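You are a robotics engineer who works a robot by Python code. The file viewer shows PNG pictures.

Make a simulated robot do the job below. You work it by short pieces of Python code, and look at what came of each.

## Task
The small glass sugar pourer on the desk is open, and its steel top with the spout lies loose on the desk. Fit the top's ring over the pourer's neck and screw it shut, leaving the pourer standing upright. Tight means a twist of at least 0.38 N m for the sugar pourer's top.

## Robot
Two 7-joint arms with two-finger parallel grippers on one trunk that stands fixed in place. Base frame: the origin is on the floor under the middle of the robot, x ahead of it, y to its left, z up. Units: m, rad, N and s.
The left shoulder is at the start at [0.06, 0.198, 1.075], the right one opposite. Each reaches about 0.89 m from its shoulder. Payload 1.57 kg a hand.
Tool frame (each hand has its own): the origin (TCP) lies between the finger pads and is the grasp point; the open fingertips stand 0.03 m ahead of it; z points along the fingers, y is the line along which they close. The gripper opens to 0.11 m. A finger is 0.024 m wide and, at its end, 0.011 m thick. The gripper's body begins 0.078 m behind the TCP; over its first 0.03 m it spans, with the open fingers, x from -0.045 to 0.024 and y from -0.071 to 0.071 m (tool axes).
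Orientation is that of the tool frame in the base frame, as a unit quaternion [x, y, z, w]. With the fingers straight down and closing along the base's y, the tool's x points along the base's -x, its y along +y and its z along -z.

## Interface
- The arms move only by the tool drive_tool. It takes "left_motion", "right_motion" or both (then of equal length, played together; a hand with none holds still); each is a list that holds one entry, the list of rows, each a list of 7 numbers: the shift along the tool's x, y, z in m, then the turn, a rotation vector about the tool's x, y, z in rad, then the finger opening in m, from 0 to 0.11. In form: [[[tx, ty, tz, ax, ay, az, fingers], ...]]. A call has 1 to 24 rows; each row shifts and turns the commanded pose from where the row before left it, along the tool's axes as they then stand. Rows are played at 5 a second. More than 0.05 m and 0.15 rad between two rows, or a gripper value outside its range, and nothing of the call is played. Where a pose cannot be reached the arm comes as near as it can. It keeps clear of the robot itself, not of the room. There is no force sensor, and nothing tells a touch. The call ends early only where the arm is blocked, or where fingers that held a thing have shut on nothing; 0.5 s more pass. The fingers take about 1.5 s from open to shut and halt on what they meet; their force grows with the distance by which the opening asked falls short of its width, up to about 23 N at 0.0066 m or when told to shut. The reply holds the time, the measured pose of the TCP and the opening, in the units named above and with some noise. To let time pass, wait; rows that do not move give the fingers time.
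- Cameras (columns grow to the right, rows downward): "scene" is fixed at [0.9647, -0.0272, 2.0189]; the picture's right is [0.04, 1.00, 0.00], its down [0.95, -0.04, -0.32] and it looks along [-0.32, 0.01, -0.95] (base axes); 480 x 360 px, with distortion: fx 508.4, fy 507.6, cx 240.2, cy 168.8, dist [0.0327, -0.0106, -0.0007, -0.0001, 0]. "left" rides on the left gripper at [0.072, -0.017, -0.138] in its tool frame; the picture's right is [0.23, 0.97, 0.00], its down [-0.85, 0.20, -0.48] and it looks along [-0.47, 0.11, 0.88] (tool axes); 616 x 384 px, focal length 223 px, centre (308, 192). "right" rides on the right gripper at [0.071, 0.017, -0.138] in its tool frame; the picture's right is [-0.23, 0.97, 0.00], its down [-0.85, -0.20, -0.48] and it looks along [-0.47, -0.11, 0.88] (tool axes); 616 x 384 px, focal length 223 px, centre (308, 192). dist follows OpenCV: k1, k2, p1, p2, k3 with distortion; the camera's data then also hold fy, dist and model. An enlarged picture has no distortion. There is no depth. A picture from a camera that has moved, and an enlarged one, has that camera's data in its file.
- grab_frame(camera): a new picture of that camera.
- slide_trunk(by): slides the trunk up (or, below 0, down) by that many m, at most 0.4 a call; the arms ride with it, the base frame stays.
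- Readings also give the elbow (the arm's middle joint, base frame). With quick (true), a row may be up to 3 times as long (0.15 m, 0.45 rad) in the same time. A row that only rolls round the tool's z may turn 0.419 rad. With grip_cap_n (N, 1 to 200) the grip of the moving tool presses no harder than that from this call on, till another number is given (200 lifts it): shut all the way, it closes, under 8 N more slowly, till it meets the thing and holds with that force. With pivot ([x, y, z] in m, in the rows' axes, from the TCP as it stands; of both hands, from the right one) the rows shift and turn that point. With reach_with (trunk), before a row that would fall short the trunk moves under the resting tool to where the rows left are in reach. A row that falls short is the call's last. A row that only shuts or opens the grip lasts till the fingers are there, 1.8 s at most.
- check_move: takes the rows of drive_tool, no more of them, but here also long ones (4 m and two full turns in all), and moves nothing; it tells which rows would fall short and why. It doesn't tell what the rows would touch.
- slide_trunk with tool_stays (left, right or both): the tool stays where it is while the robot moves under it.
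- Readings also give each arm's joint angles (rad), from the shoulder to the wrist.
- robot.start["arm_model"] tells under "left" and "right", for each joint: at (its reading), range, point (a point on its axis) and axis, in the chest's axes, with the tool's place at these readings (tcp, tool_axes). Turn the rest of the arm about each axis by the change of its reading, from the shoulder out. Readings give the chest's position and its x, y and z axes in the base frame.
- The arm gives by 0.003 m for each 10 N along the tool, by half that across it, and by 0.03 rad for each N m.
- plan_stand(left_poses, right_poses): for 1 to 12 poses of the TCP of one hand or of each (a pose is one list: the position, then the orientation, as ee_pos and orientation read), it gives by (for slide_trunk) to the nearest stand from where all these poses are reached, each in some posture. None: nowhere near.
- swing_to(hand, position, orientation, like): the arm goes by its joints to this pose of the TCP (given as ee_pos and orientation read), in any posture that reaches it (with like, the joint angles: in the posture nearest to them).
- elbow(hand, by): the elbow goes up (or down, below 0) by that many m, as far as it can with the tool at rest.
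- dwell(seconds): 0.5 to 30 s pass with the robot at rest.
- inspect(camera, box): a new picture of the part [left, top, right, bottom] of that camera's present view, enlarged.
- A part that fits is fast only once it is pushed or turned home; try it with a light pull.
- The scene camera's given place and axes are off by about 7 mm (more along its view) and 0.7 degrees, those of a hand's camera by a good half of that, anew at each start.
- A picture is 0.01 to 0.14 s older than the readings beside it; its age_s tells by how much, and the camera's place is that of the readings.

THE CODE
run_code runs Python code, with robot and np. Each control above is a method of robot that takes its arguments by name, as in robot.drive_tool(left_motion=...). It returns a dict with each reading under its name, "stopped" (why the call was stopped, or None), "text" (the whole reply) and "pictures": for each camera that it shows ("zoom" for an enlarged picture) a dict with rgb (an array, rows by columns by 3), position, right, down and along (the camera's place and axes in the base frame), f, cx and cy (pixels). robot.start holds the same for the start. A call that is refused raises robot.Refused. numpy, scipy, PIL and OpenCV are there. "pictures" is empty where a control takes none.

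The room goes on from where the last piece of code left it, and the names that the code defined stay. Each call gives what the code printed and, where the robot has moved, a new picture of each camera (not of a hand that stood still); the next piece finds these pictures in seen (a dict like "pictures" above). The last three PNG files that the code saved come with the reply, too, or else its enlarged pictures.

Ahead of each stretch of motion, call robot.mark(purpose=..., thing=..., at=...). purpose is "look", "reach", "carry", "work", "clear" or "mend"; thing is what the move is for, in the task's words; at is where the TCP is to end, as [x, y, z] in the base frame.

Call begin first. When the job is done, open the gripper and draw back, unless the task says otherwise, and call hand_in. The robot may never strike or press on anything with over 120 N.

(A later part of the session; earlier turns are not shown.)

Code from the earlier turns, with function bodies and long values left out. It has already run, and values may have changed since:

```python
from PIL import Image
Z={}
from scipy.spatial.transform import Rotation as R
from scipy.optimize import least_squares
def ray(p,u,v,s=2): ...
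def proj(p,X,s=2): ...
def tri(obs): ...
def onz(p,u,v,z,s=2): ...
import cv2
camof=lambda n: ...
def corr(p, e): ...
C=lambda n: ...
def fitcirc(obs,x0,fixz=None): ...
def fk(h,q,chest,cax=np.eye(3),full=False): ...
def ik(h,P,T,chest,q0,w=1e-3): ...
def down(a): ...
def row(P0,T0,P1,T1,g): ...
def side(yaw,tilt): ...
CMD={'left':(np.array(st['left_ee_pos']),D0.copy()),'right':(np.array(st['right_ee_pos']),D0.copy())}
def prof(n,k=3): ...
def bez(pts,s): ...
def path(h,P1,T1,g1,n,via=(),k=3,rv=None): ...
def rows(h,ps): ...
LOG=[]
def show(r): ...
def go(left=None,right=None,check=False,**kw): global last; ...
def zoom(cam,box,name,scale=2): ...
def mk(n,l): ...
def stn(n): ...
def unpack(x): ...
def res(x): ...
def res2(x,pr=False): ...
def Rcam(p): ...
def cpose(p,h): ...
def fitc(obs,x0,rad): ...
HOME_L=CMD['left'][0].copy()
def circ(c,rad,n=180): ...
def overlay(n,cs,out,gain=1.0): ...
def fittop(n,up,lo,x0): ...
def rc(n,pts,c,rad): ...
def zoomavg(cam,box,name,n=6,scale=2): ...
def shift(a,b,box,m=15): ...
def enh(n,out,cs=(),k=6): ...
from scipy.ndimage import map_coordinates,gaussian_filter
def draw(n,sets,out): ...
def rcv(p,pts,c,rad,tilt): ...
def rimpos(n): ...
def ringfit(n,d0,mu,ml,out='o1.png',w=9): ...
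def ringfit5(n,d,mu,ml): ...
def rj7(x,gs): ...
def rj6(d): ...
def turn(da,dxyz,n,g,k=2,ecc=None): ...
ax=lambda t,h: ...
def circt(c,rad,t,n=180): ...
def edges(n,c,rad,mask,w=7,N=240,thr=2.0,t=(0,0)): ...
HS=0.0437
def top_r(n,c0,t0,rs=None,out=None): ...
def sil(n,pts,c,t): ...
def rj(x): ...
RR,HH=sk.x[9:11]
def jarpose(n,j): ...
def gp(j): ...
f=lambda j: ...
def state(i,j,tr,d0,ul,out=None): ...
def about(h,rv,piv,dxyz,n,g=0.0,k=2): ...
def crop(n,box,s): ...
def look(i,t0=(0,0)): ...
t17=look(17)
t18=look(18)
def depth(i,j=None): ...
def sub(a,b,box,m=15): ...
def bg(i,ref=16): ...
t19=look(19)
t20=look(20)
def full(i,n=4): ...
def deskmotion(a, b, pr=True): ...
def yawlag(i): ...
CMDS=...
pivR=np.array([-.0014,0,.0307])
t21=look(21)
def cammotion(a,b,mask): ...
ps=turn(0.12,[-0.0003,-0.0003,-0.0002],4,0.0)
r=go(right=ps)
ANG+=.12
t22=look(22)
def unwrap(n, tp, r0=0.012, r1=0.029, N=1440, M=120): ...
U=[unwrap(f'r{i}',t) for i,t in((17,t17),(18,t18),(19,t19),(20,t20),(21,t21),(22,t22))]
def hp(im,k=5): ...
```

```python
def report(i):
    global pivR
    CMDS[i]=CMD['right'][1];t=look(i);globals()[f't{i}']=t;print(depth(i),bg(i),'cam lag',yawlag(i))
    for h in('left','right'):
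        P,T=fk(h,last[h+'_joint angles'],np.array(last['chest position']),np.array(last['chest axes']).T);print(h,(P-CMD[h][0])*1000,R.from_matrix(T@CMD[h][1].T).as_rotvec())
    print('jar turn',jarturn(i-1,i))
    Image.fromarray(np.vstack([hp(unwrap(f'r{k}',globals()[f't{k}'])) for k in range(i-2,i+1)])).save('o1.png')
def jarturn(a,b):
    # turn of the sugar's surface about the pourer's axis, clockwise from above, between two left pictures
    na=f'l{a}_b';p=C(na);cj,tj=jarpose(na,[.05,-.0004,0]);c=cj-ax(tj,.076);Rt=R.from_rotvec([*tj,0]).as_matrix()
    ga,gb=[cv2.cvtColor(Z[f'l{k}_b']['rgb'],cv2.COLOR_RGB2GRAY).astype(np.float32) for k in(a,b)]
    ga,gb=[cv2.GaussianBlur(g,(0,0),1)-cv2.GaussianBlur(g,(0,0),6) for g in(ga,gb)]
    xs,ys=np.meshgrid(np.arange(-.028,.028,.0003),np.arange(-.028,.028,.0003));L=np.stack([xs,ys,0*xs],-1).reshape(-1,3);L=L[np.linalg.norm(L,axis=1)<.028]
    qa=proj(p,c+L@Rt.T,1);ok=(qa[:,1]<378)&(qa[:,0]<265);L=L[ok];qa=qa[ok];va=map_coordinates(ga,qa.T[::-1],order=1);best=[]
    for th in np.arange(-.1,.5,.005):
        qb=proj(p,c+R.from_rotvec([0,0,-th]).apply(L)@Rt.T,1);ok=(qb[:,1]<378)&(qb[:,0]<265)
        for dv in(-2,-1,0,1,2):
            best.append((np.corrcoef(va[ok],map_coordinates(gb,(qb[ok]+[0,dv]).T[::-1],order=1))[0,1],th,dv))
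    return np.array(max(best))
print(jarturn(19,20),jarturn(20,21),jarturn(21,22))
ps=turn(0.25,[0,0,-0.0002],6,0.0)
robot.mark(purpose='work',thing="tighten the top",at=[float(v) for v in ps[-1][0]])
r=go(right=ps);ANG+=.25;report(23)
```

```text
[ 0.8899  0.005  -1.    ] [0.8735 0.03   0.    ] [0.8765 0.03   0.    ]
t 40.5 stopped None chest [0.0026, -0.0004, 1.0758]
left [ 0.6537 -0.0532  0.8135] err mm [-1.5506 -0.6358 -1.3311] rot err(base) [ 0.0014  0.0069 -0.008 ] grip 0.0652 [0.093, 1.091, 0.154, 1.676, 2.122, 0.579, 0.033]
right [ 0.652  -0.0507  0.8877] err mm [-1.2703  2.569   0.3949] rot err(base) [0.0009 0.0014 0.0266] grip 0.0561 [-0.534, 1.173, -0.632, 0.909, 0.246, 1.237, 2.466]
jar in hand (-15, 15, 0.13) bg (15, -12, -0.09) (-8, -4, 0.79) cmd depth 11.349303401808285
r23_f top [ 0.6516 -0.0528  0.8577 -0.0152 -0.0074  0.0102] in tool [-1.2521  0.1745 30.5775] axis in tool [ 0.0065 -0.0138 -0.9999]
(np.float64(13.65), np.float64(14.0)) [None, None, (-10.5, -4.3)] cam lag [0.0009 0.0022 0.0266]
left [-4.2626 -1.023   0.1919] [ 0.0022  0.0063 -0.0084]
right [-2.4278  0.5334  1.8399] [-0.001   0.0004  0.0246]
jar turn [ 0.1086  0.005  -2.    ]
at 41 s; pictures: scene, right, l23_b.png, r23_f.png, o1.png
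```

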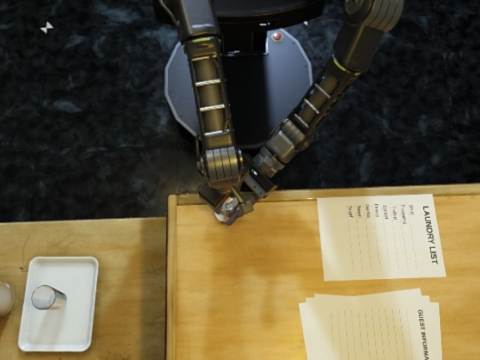

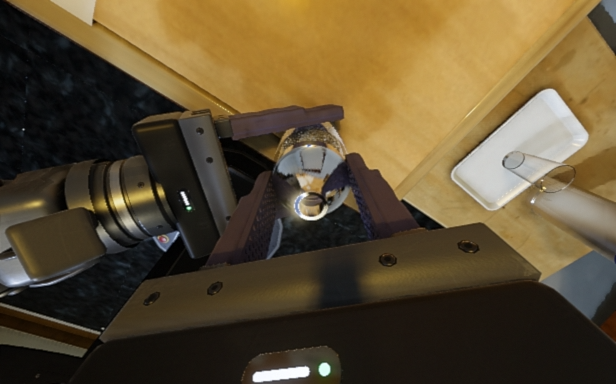

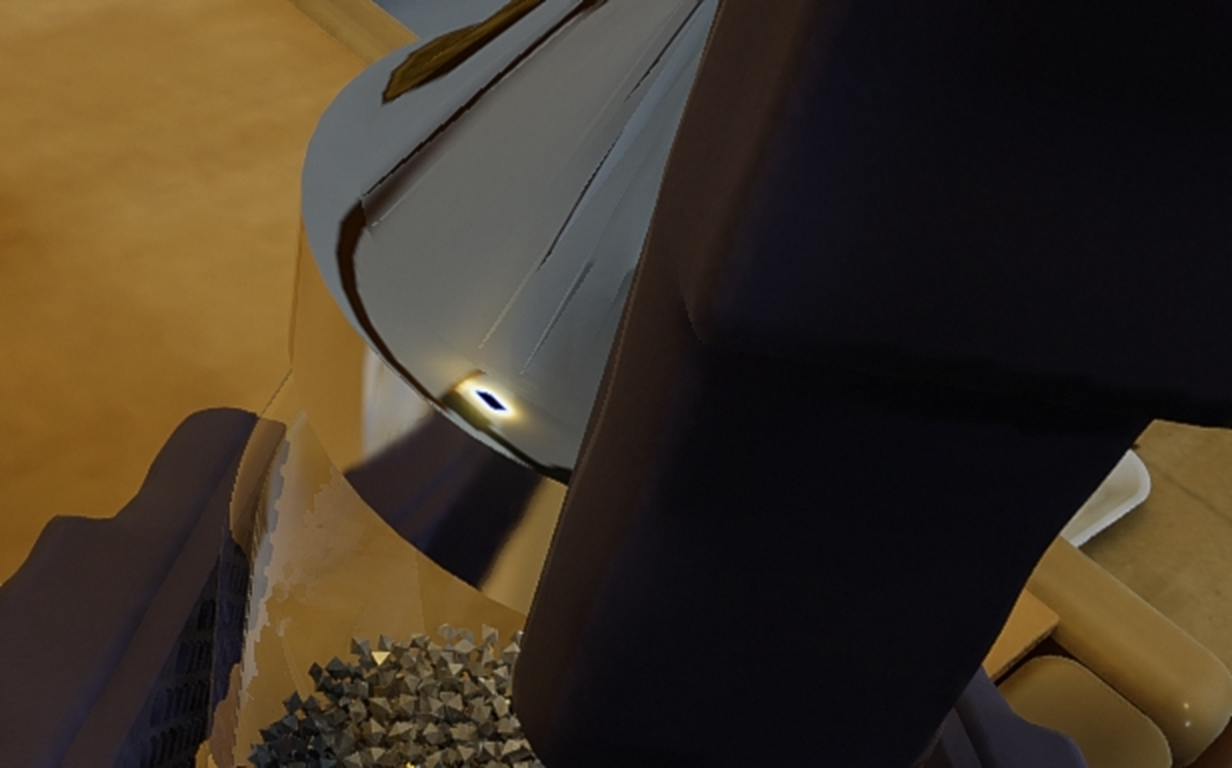

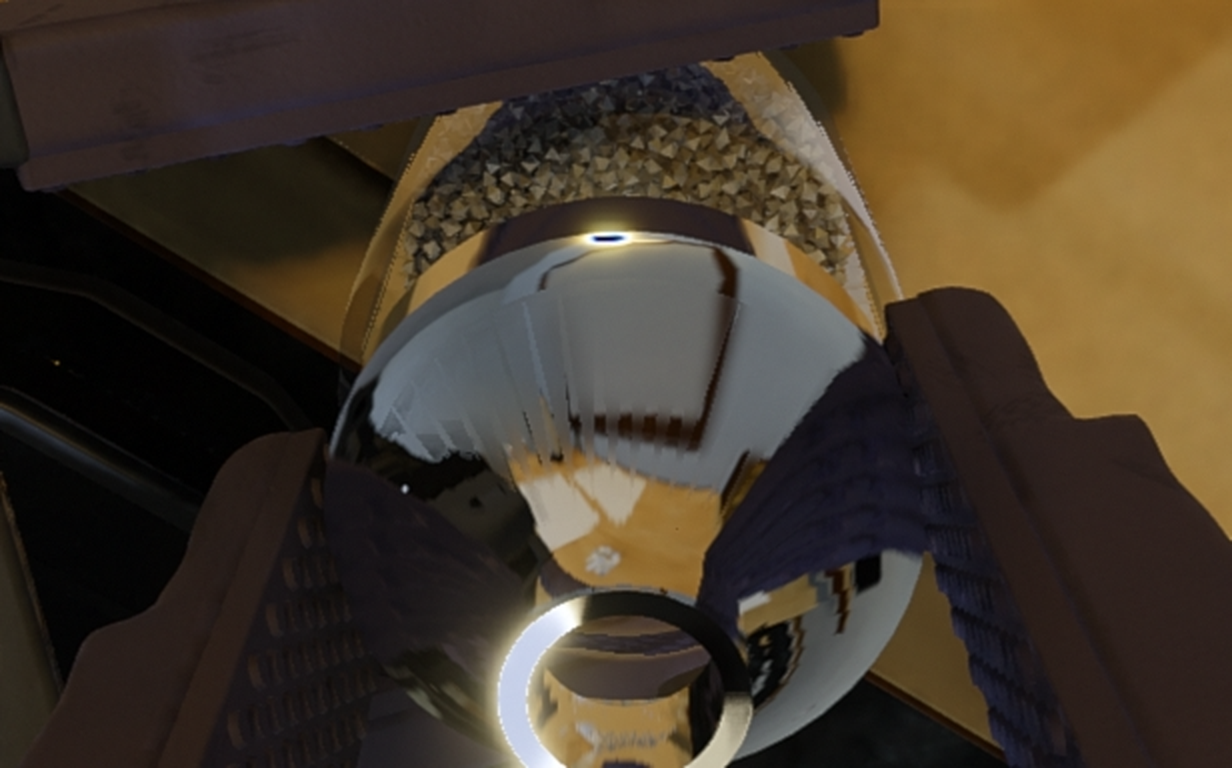

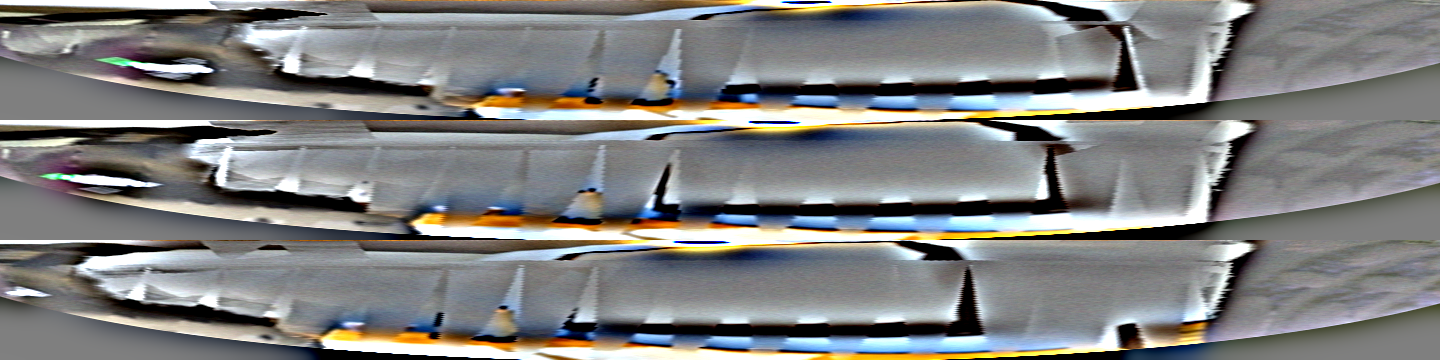

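```python
def threadturn(a,b):
    out=[]
    for k in(a,b):
        n=f'r{k}';tp=globals()[f't{k}'];P,T=cpose(Z[n],'right');Rt=R.from_rotvec([*tp[3:5],0]).as_matrix();a0=np.arctan2(T[1,0],T[0,0])
        aa=a0+np.linspace(0.9,-1.3,440);rr=np.linspace(.028,.017,60)
        X=tp[:3]+np.stack([rr[:,None]*np.cos(aa),rr[:,None]*np.sin(aa),-0.065+0*rr[:,None]*aa],-1)@Rt.T
        q=(proj(C(n),X,1)-.5).astype(np.float32);out.append(cv2.remap(Z[n]['rgb'],q[...,0],q[...,1],cv2.INTER_CUBIC))
    g=[cv2.cvtColor(o,cv2.COLOR_RGB2GRAY).astype(np.float32) for o in out];g=[x-cv2.GaussianBlur(x,(0,0),6) for x in g]
    rs=cv2.matchTemplate(g[1],g[0][6:-6,130:330],cv2.TM_CCOEFF_NORMED);_,mx,_,(x,y)=cv2.minMaxLoc(rs);return round((130-x)*2.2/439,3),y-6,round(mx,2)
for a in(20,21,22):print(a,a+1,'thread advance',threadturn(a,a+1))
```

```text
20 21 thread advance (0.12, 0, 0.72)
21 22 thread advance (0.085, 1, 0.67)
22 23 thread advance (0.02, 0, 0.62)
at 41 s; pictures: none, as the robot has not moved
```

```python
ps=turn(-0.025,[0,0,0.003],3,0.0)
robot.mark(purpose='work',thing="light pull on the top",at=[float(v) for v in ps[-1][0]])
r=go(right=ps);t24=look(24);print('top on jar',threadturn(23,24),'bg',bg(24,23))
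print('ring in left view',sub('l23_b','l24_b',(300,380,520,600)),'grains',sub('l23_b','l24_b',(290,660,480,750)))
```

```text
t 41.4 stopped None chest [0.0026, -0.0005, 1.0758]
left [ 0.6524 -0.0533  0.8159] err mm [-2.8506 -0.7358  1.0689] rot err(base) [0.0026 0.0058 0.0007] grip 0.0653 [0.084, 1.086, 0.15, 1.682, 2.15, 0.581, 0.016]
right [ 0.6515 -0.0522  0.8904] err mm [-1.7523  1.0517  0.095 ] rot err(base) [0.0036 0.0003 0.0087] grip 0.0558 [-0.532, 1.171, -0.628, 0.908, 0.246, 1.241, 2.454]
jar in hand (-10, 15, 0.14) bg (1, -10, 0.01) (-6, 2, 0.91) cmd depth 8.349410107068799
r24_f top [ 0.6519 -0.0518  0.8582 -0.0125 -0.0065  0.0102] in tool [-1.2425  0.1732 30.5683] axis in tool [ 0.0062 -0.0137 -0.9999]
top on jar (0.0, 0, 0.94) bg [(9.0, 3.0), None, (2.9, 7.1)]
ring in left view (0.8, -1.0) grains (0.1, 0.1)
at 41 s; pictures: scene, l24.png, l24_b.png, r24_f.png
```

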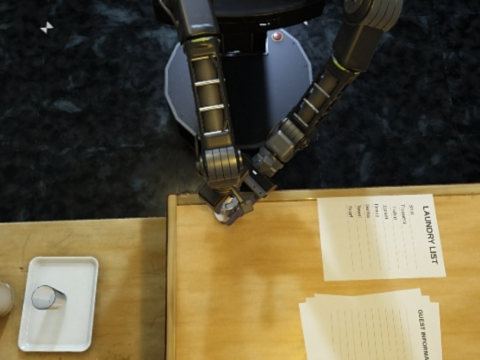

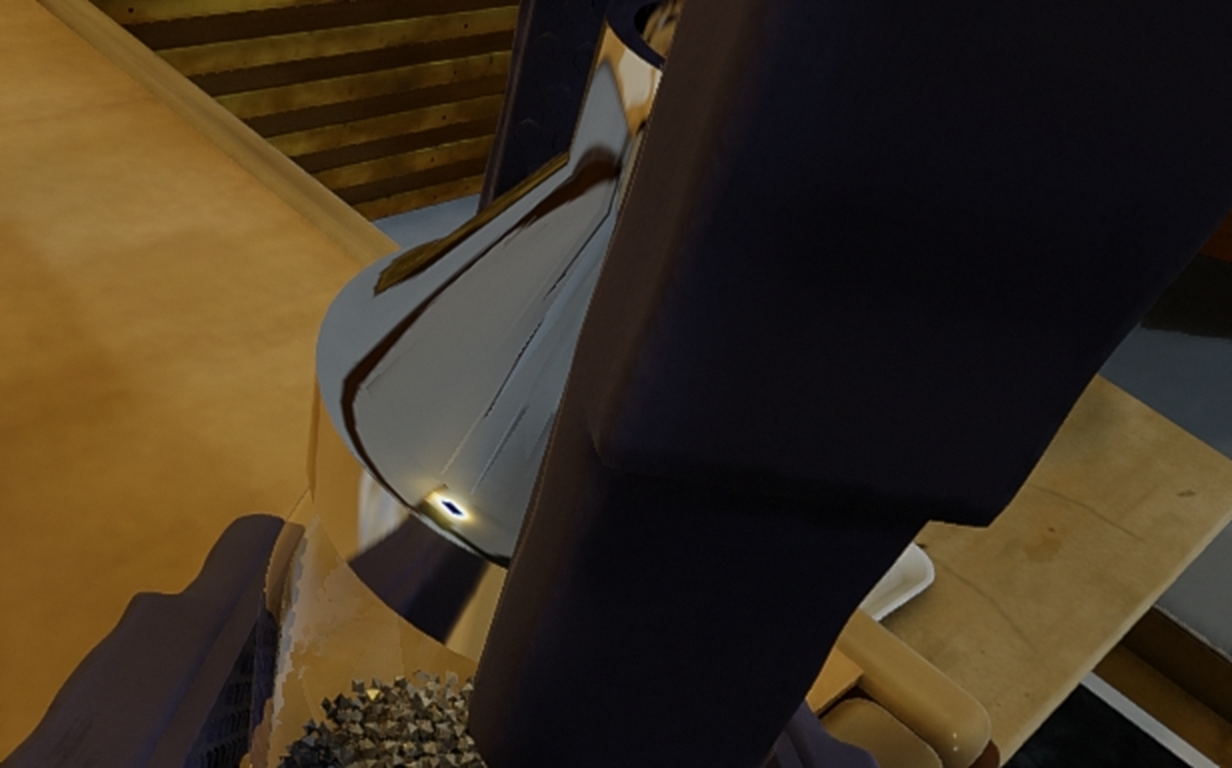

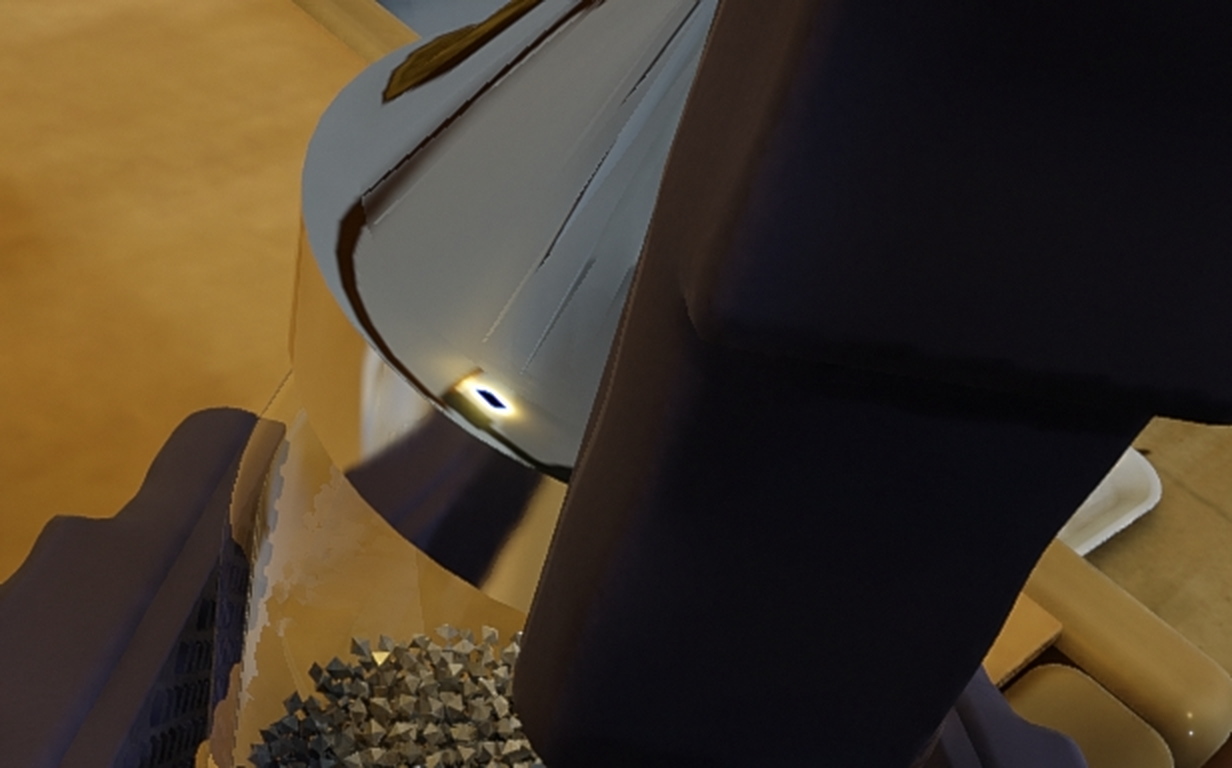

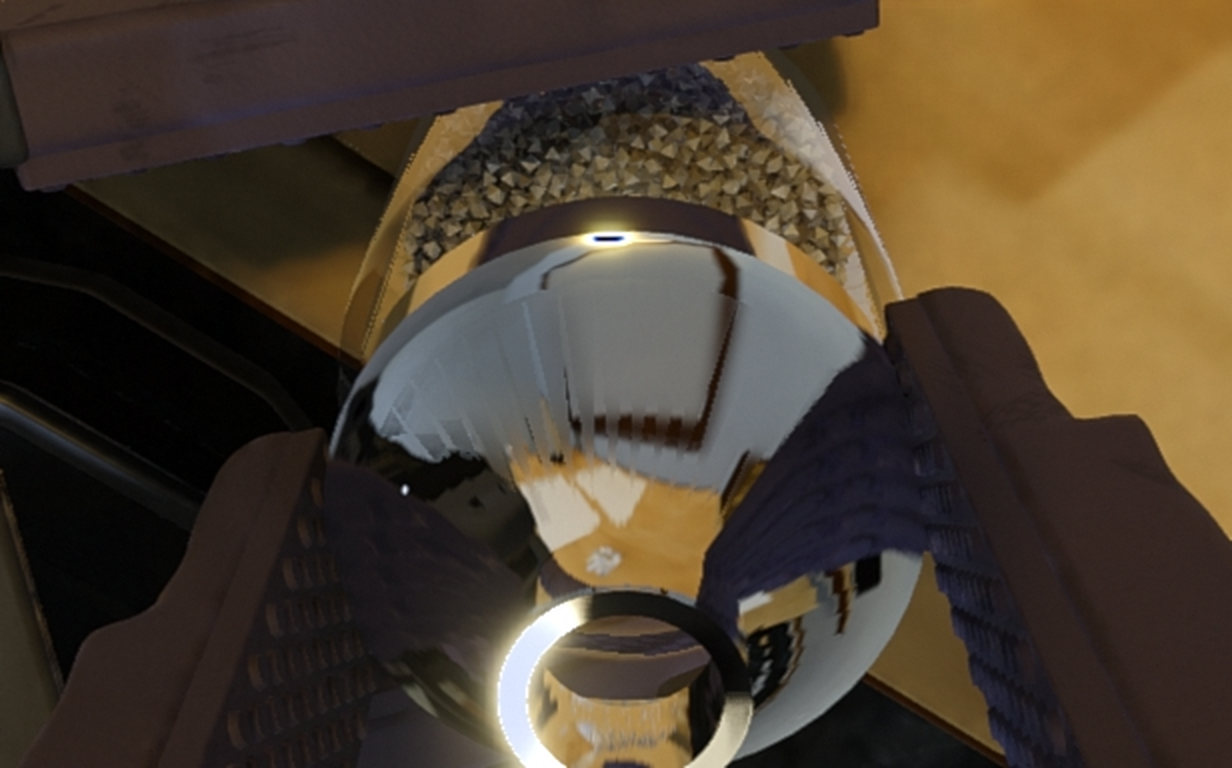

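```python
P0,T0=CMD['right'];Pe=np.array([0.56,-0.17,0.98])
ps=[(P0,T0,0.070)]+path('right',Pe,T0,0.070,9,via=[P0+[0,0,0.06]])
c=robot.check_move(right_motion=[rows('right',ps)]);print(c['text'])
if 'every row is in reach' in c['text']:
    robot.mark(purpose='clear',thing='steel top',at=[float(v) for v in Pe])
    r=go(right=ps)
    zoomavg('left',[185,25,475,206],'l25')
    cj,tj=jarpose('l25',[.05,-.0004,-.0013]);x=np.r_[cj-ax(tj,.011),tj]
    for w in(14,8,5):
        c,t=x[:3],x[3:]
        def half(c_,rad):
            q=proj(C('l25'),circt(c_,rad,t));a,b=q[q[:,0].argmin()],q[q[:,0].argmax()];return lambda u,v:v>a[1]+(b[1]-a[1])*(u-a[0])/(b[0]-a[0])
        el=edges('l25',c,.0291,half(c,.0291),w=w,t=t);eu=edges('l25',c+ax(t,HH),.0291,half(c+ax(t,HH),.0291),w=w,t=t);es=edges('l25',c+ax(t,HS),.0102,lambda u,v:True,w=min(w,6),t=t)
        f=lambda x:np.r_[rcv(C('l25'),el,x[:3],.0291,x[3:]),rcv(C('l25'),eu,x[:3]+ax(x[3:],HH),.0291,x[3:]),.5*rcv(C('l25'),es,x[:3]+ax(x[3:],HS),.0102,x[3:])]/.0002
        s_=least_squares(f,x,x_scale=.001,loss='soft_l1');x=s_.x
    P,T=cpose(Z['l25'],'left');print(x,np.std(s_.fun)*.2,'ring bottom from TCP',(x[:3]-P)*1000,'guess',(cj-ax(tj,.011)-P)*1000,tj)
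    P4,T4=cpose(Z['l4_jar'],'left');print('rim from TCP at grasp',(rimpos('l4_jar')-P4)*1000)
    draw('l25',[el,eu,es],'o1.png');x25=x
```

```text
every row is in reach
t 44.4 stopped None chest [0.0024, -0.0003, 1.0766]
left [ 0.6532 -0.0527  0.8136] err mm [-2.0506 -0.1358 -1.2311] rot err(base) [-0.0045  0.0023  0.0049] grip 0.0653 [0.091, 1.093, 0.15, 1.679, 2.149, 0.593, 0.016]
right [ 0.5589 -0.1697  0.9817] err mm [-1.1  0.3  1.7] rot err(base) [ 0.0007 -0.0031  0.0024] grip 0.07 [-0.7, 0.649, -0.775, 1.513, 0.094, 1.138, 2.318]
[ 0.6537 -0.0522  0.8549 -0.006   0.011 ] 0.19003139138541225 ring bottom from TCP [ 0.6271 -0.8563 41.0514] guess [ 0.7877 -0.7866 41.4605] [-0.019  -0.0131]
rim from TCP at grasp [ 1.3993 -1.6078 53.7302]
at 44 s; pictures: scene, right, l25.png, o1.png
```

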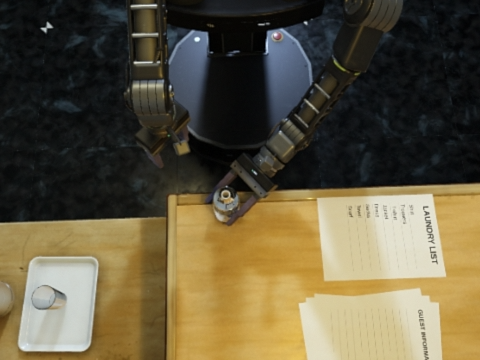

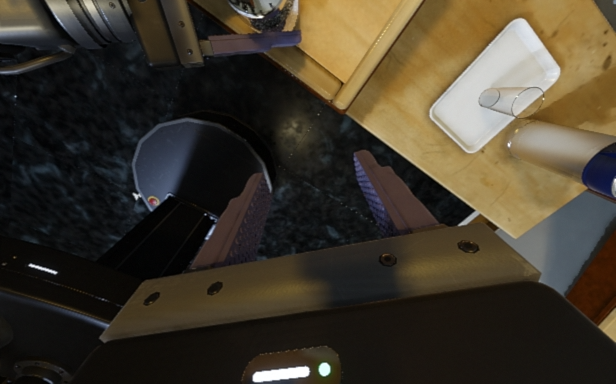

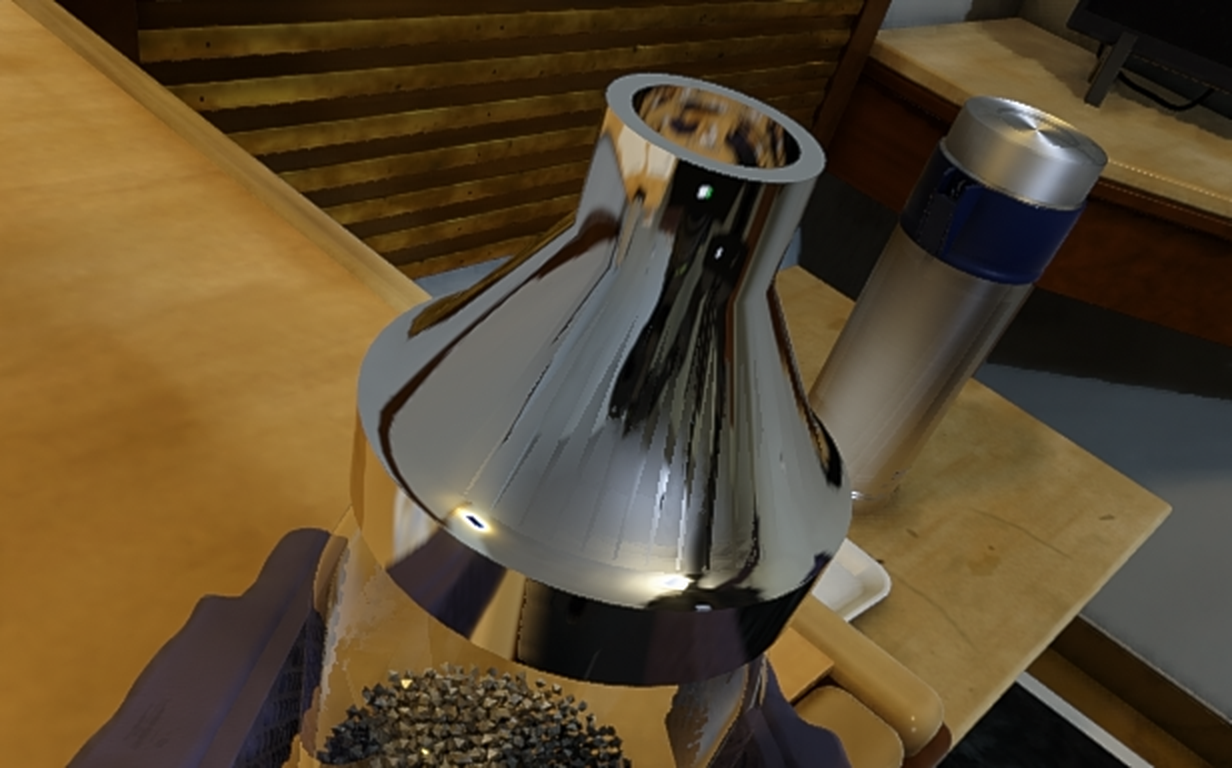

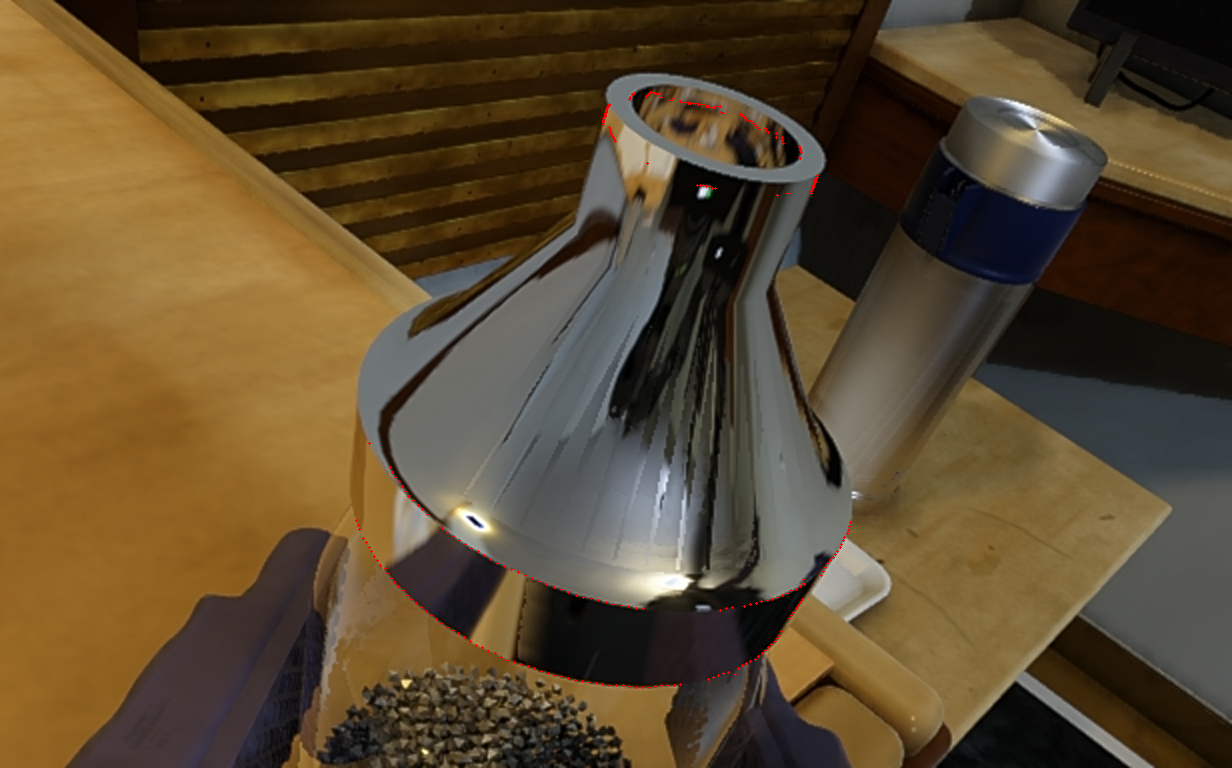

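```python
P0,T0=CMD['left'];T1=R.from_rotvec([0.011,0.008,0]).as_matrix()@T0;P1=HOME_L+[0,0,0.0006]
ps=path('left',P1+[0,0,0.005],T1,0.0,11,via=[P0+[0.02,0.03,0.008],P1+[0,0,0.022]],k=3)+[(P1+[0,0,0.002],T1,0.0),(P1,T1,0.0)]
c=robot.check_move(left_motion=[rows('left',ps)]);print(c['text'])
if 'every row is in reach' in c['text']:
    robot.mark(purpose='carry',thing='sugar pourer back to its place',at=[float(v) for v in P1])
    r=go(left=ps)
    zoom('left',[185,25,475,256],'l26');zoom('scene',[234,205,314,265],'s26')
    g=robot.grab_frame(camera='right')['pictures']['right'];print(proj(g,[.742,.064,.76],1))
```

```text
every row is in reach
t 47.4 stopped None chest [0.0027, 0.0, 1.0766]
left [0.7439 0.0654 0.8057] err mm [ 0.2419  0.2131 -0.6961] rot err(base) [ 0.0032  0.0003 -0.0023] grip 0.0653 [0.199, 1.194, 0.04, 1.239, 1.508, 0.654, 0.67]
right [ 0.5588 -0.168   0.9805] err mm [-1.2  2.   0.5] rot err(base) [-0.0009  0.0006  0.0024] grip 0.07 [-0.7, 0.653, -0.775, 1.51, 0.094, 1.141, 2.32]
l26 [0.6924 0.1516 0.9245] [ 0.3227 -0.5489 -0.771 ] 370.3
s26 [ 0.9647 -0.0272  2.0189] [-0.3239  0.0144 -0.946 ] 3034.2
[ 211.7209 -172.5583]
at 47 s; pictures: scene, left, l26.png, s26.png
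```

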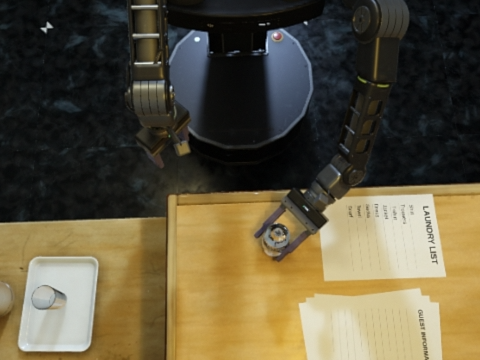

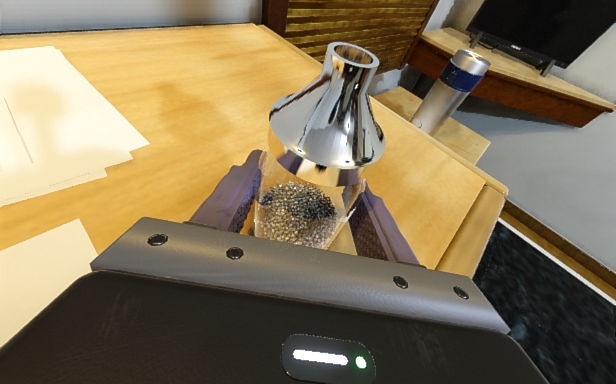

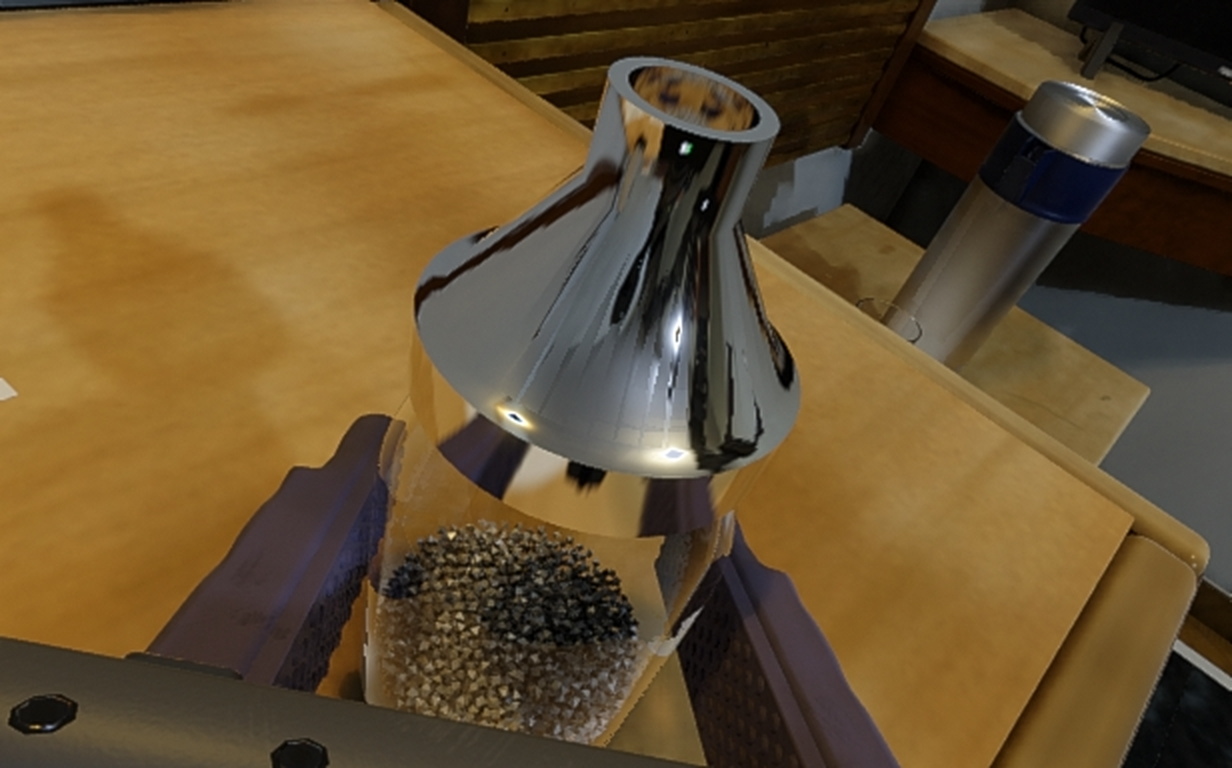

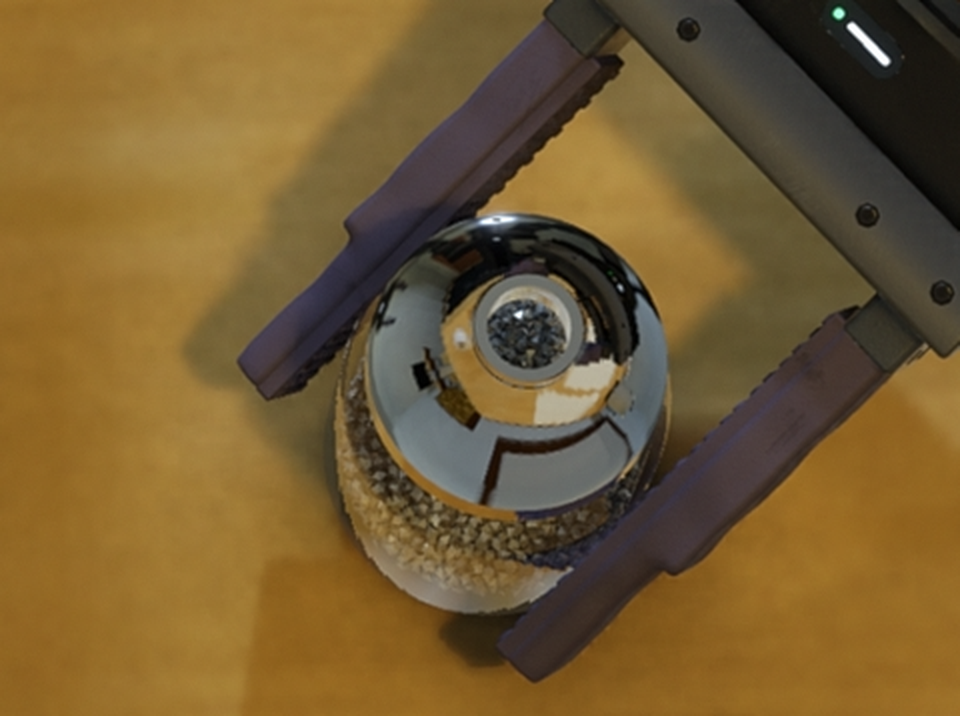

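```python
P0,T0=CMD['left'];Pe=P0-0.13*T0[:,2]+[0,0,0.04]
ps=[(P0,T0,0.095)]+path('left',Pe,T0,0.095,8,via=[P0-0.085*T0[:,2]])
c=robot.check_move(left_motion=[rows('left',ps)]);print(c['text'])
if 'every row is in reach' in c['text']:
    robot.mark(purpose='clear',thing='sugar pourer',at=[float(v) for v in Pe])
    r=go(left=ps)
    g=robot.grab_frame(camera='left')['pictures']['left'];u,v=proj(g,[.742,.064,.83],1)
    zoom('left',[int(u-104),int(v-65),int(u+104),int(v+65)],'l27');zoom('scene',[160,180,400,360],'s27');
```

```text
every row is in reach
t 50.7 stopped None chest [0.0018, 0.001, 1.076]
left [0.6661 0.1557 0.8953] err mm [-0.48   -1.2638 -1.4546] rot err(base) [ 0.0017  0.001  -0.0033] grip 0.0946 [0.321, 0.763, 0.007, 1.676, 1.443, 0.763, 0.651]
right [ 0.5587 -0.1676  0.9806] err mm [-1.3  2.4  0.6] rot err(base) [-0.0009  0.0006  0.0024] grip 0.07 [-0.698, 0.654, -0.775, 1.508, 0.094, 1.143, 2.32]
l27 [0.6141 0.2436 1.0154] [ 0.3226 -0.5497 -0.7706] 658.0
s27 [ 0.9647 -0.0272  2.0189] [-0.3239  0.0144 -0.946 ] 1014.8
at 51 s; pictures: scene, left, l27.png, s27.png
```

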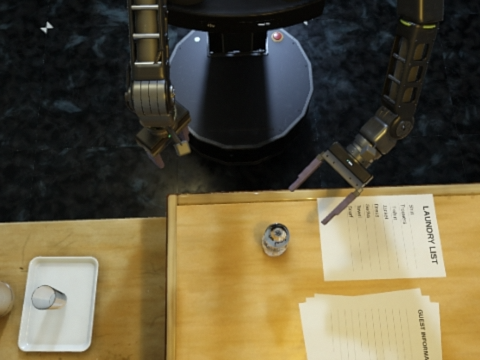

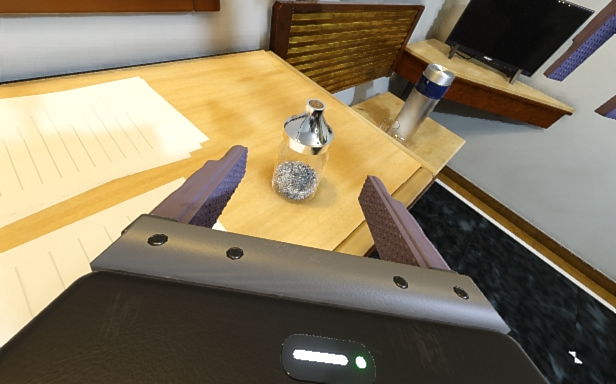

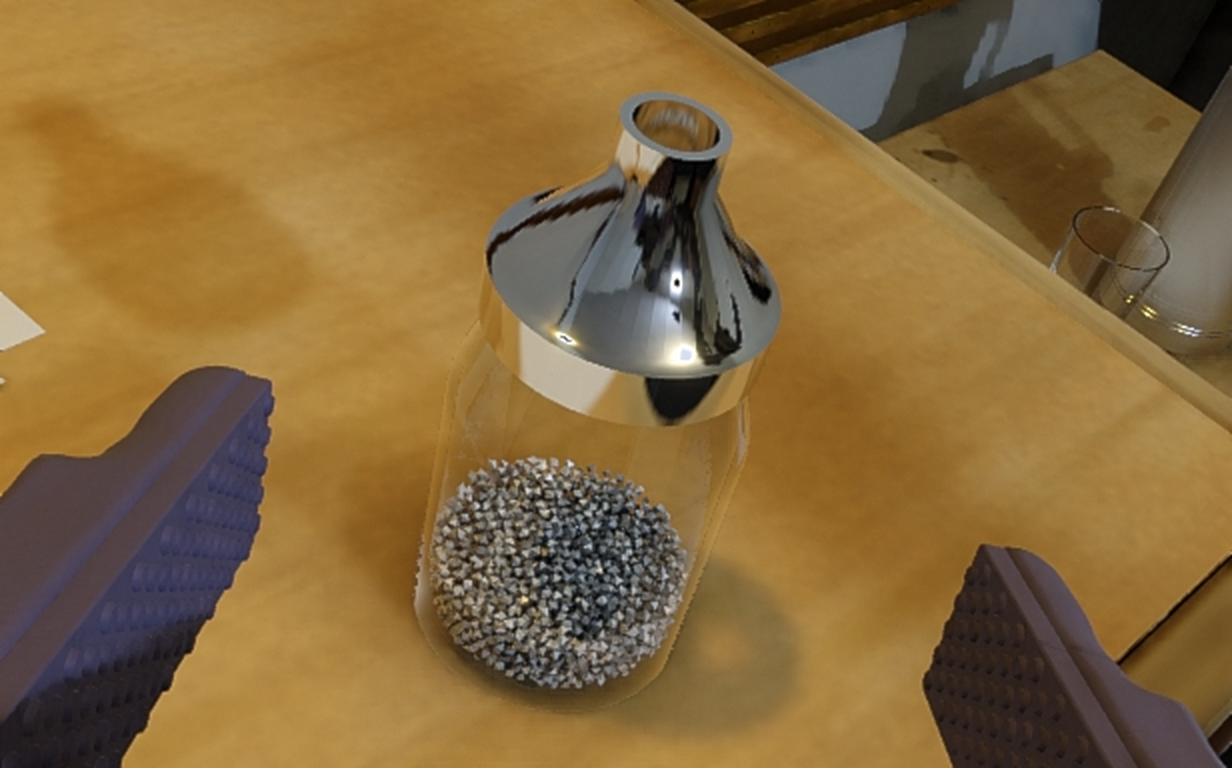

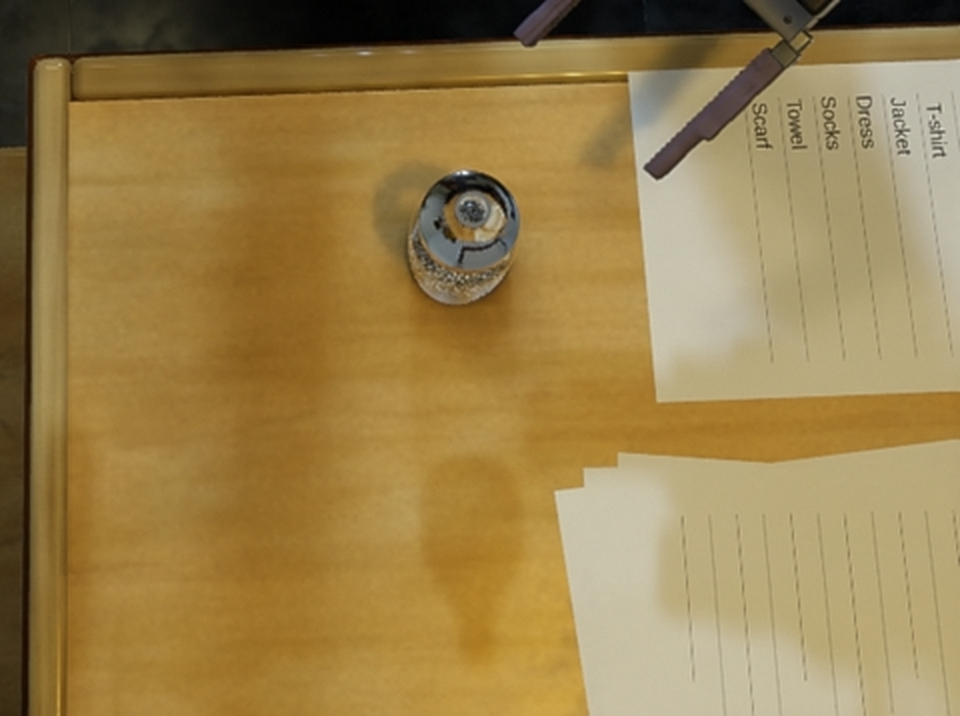

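Request:
hand_in()

```text
Handed in.
```

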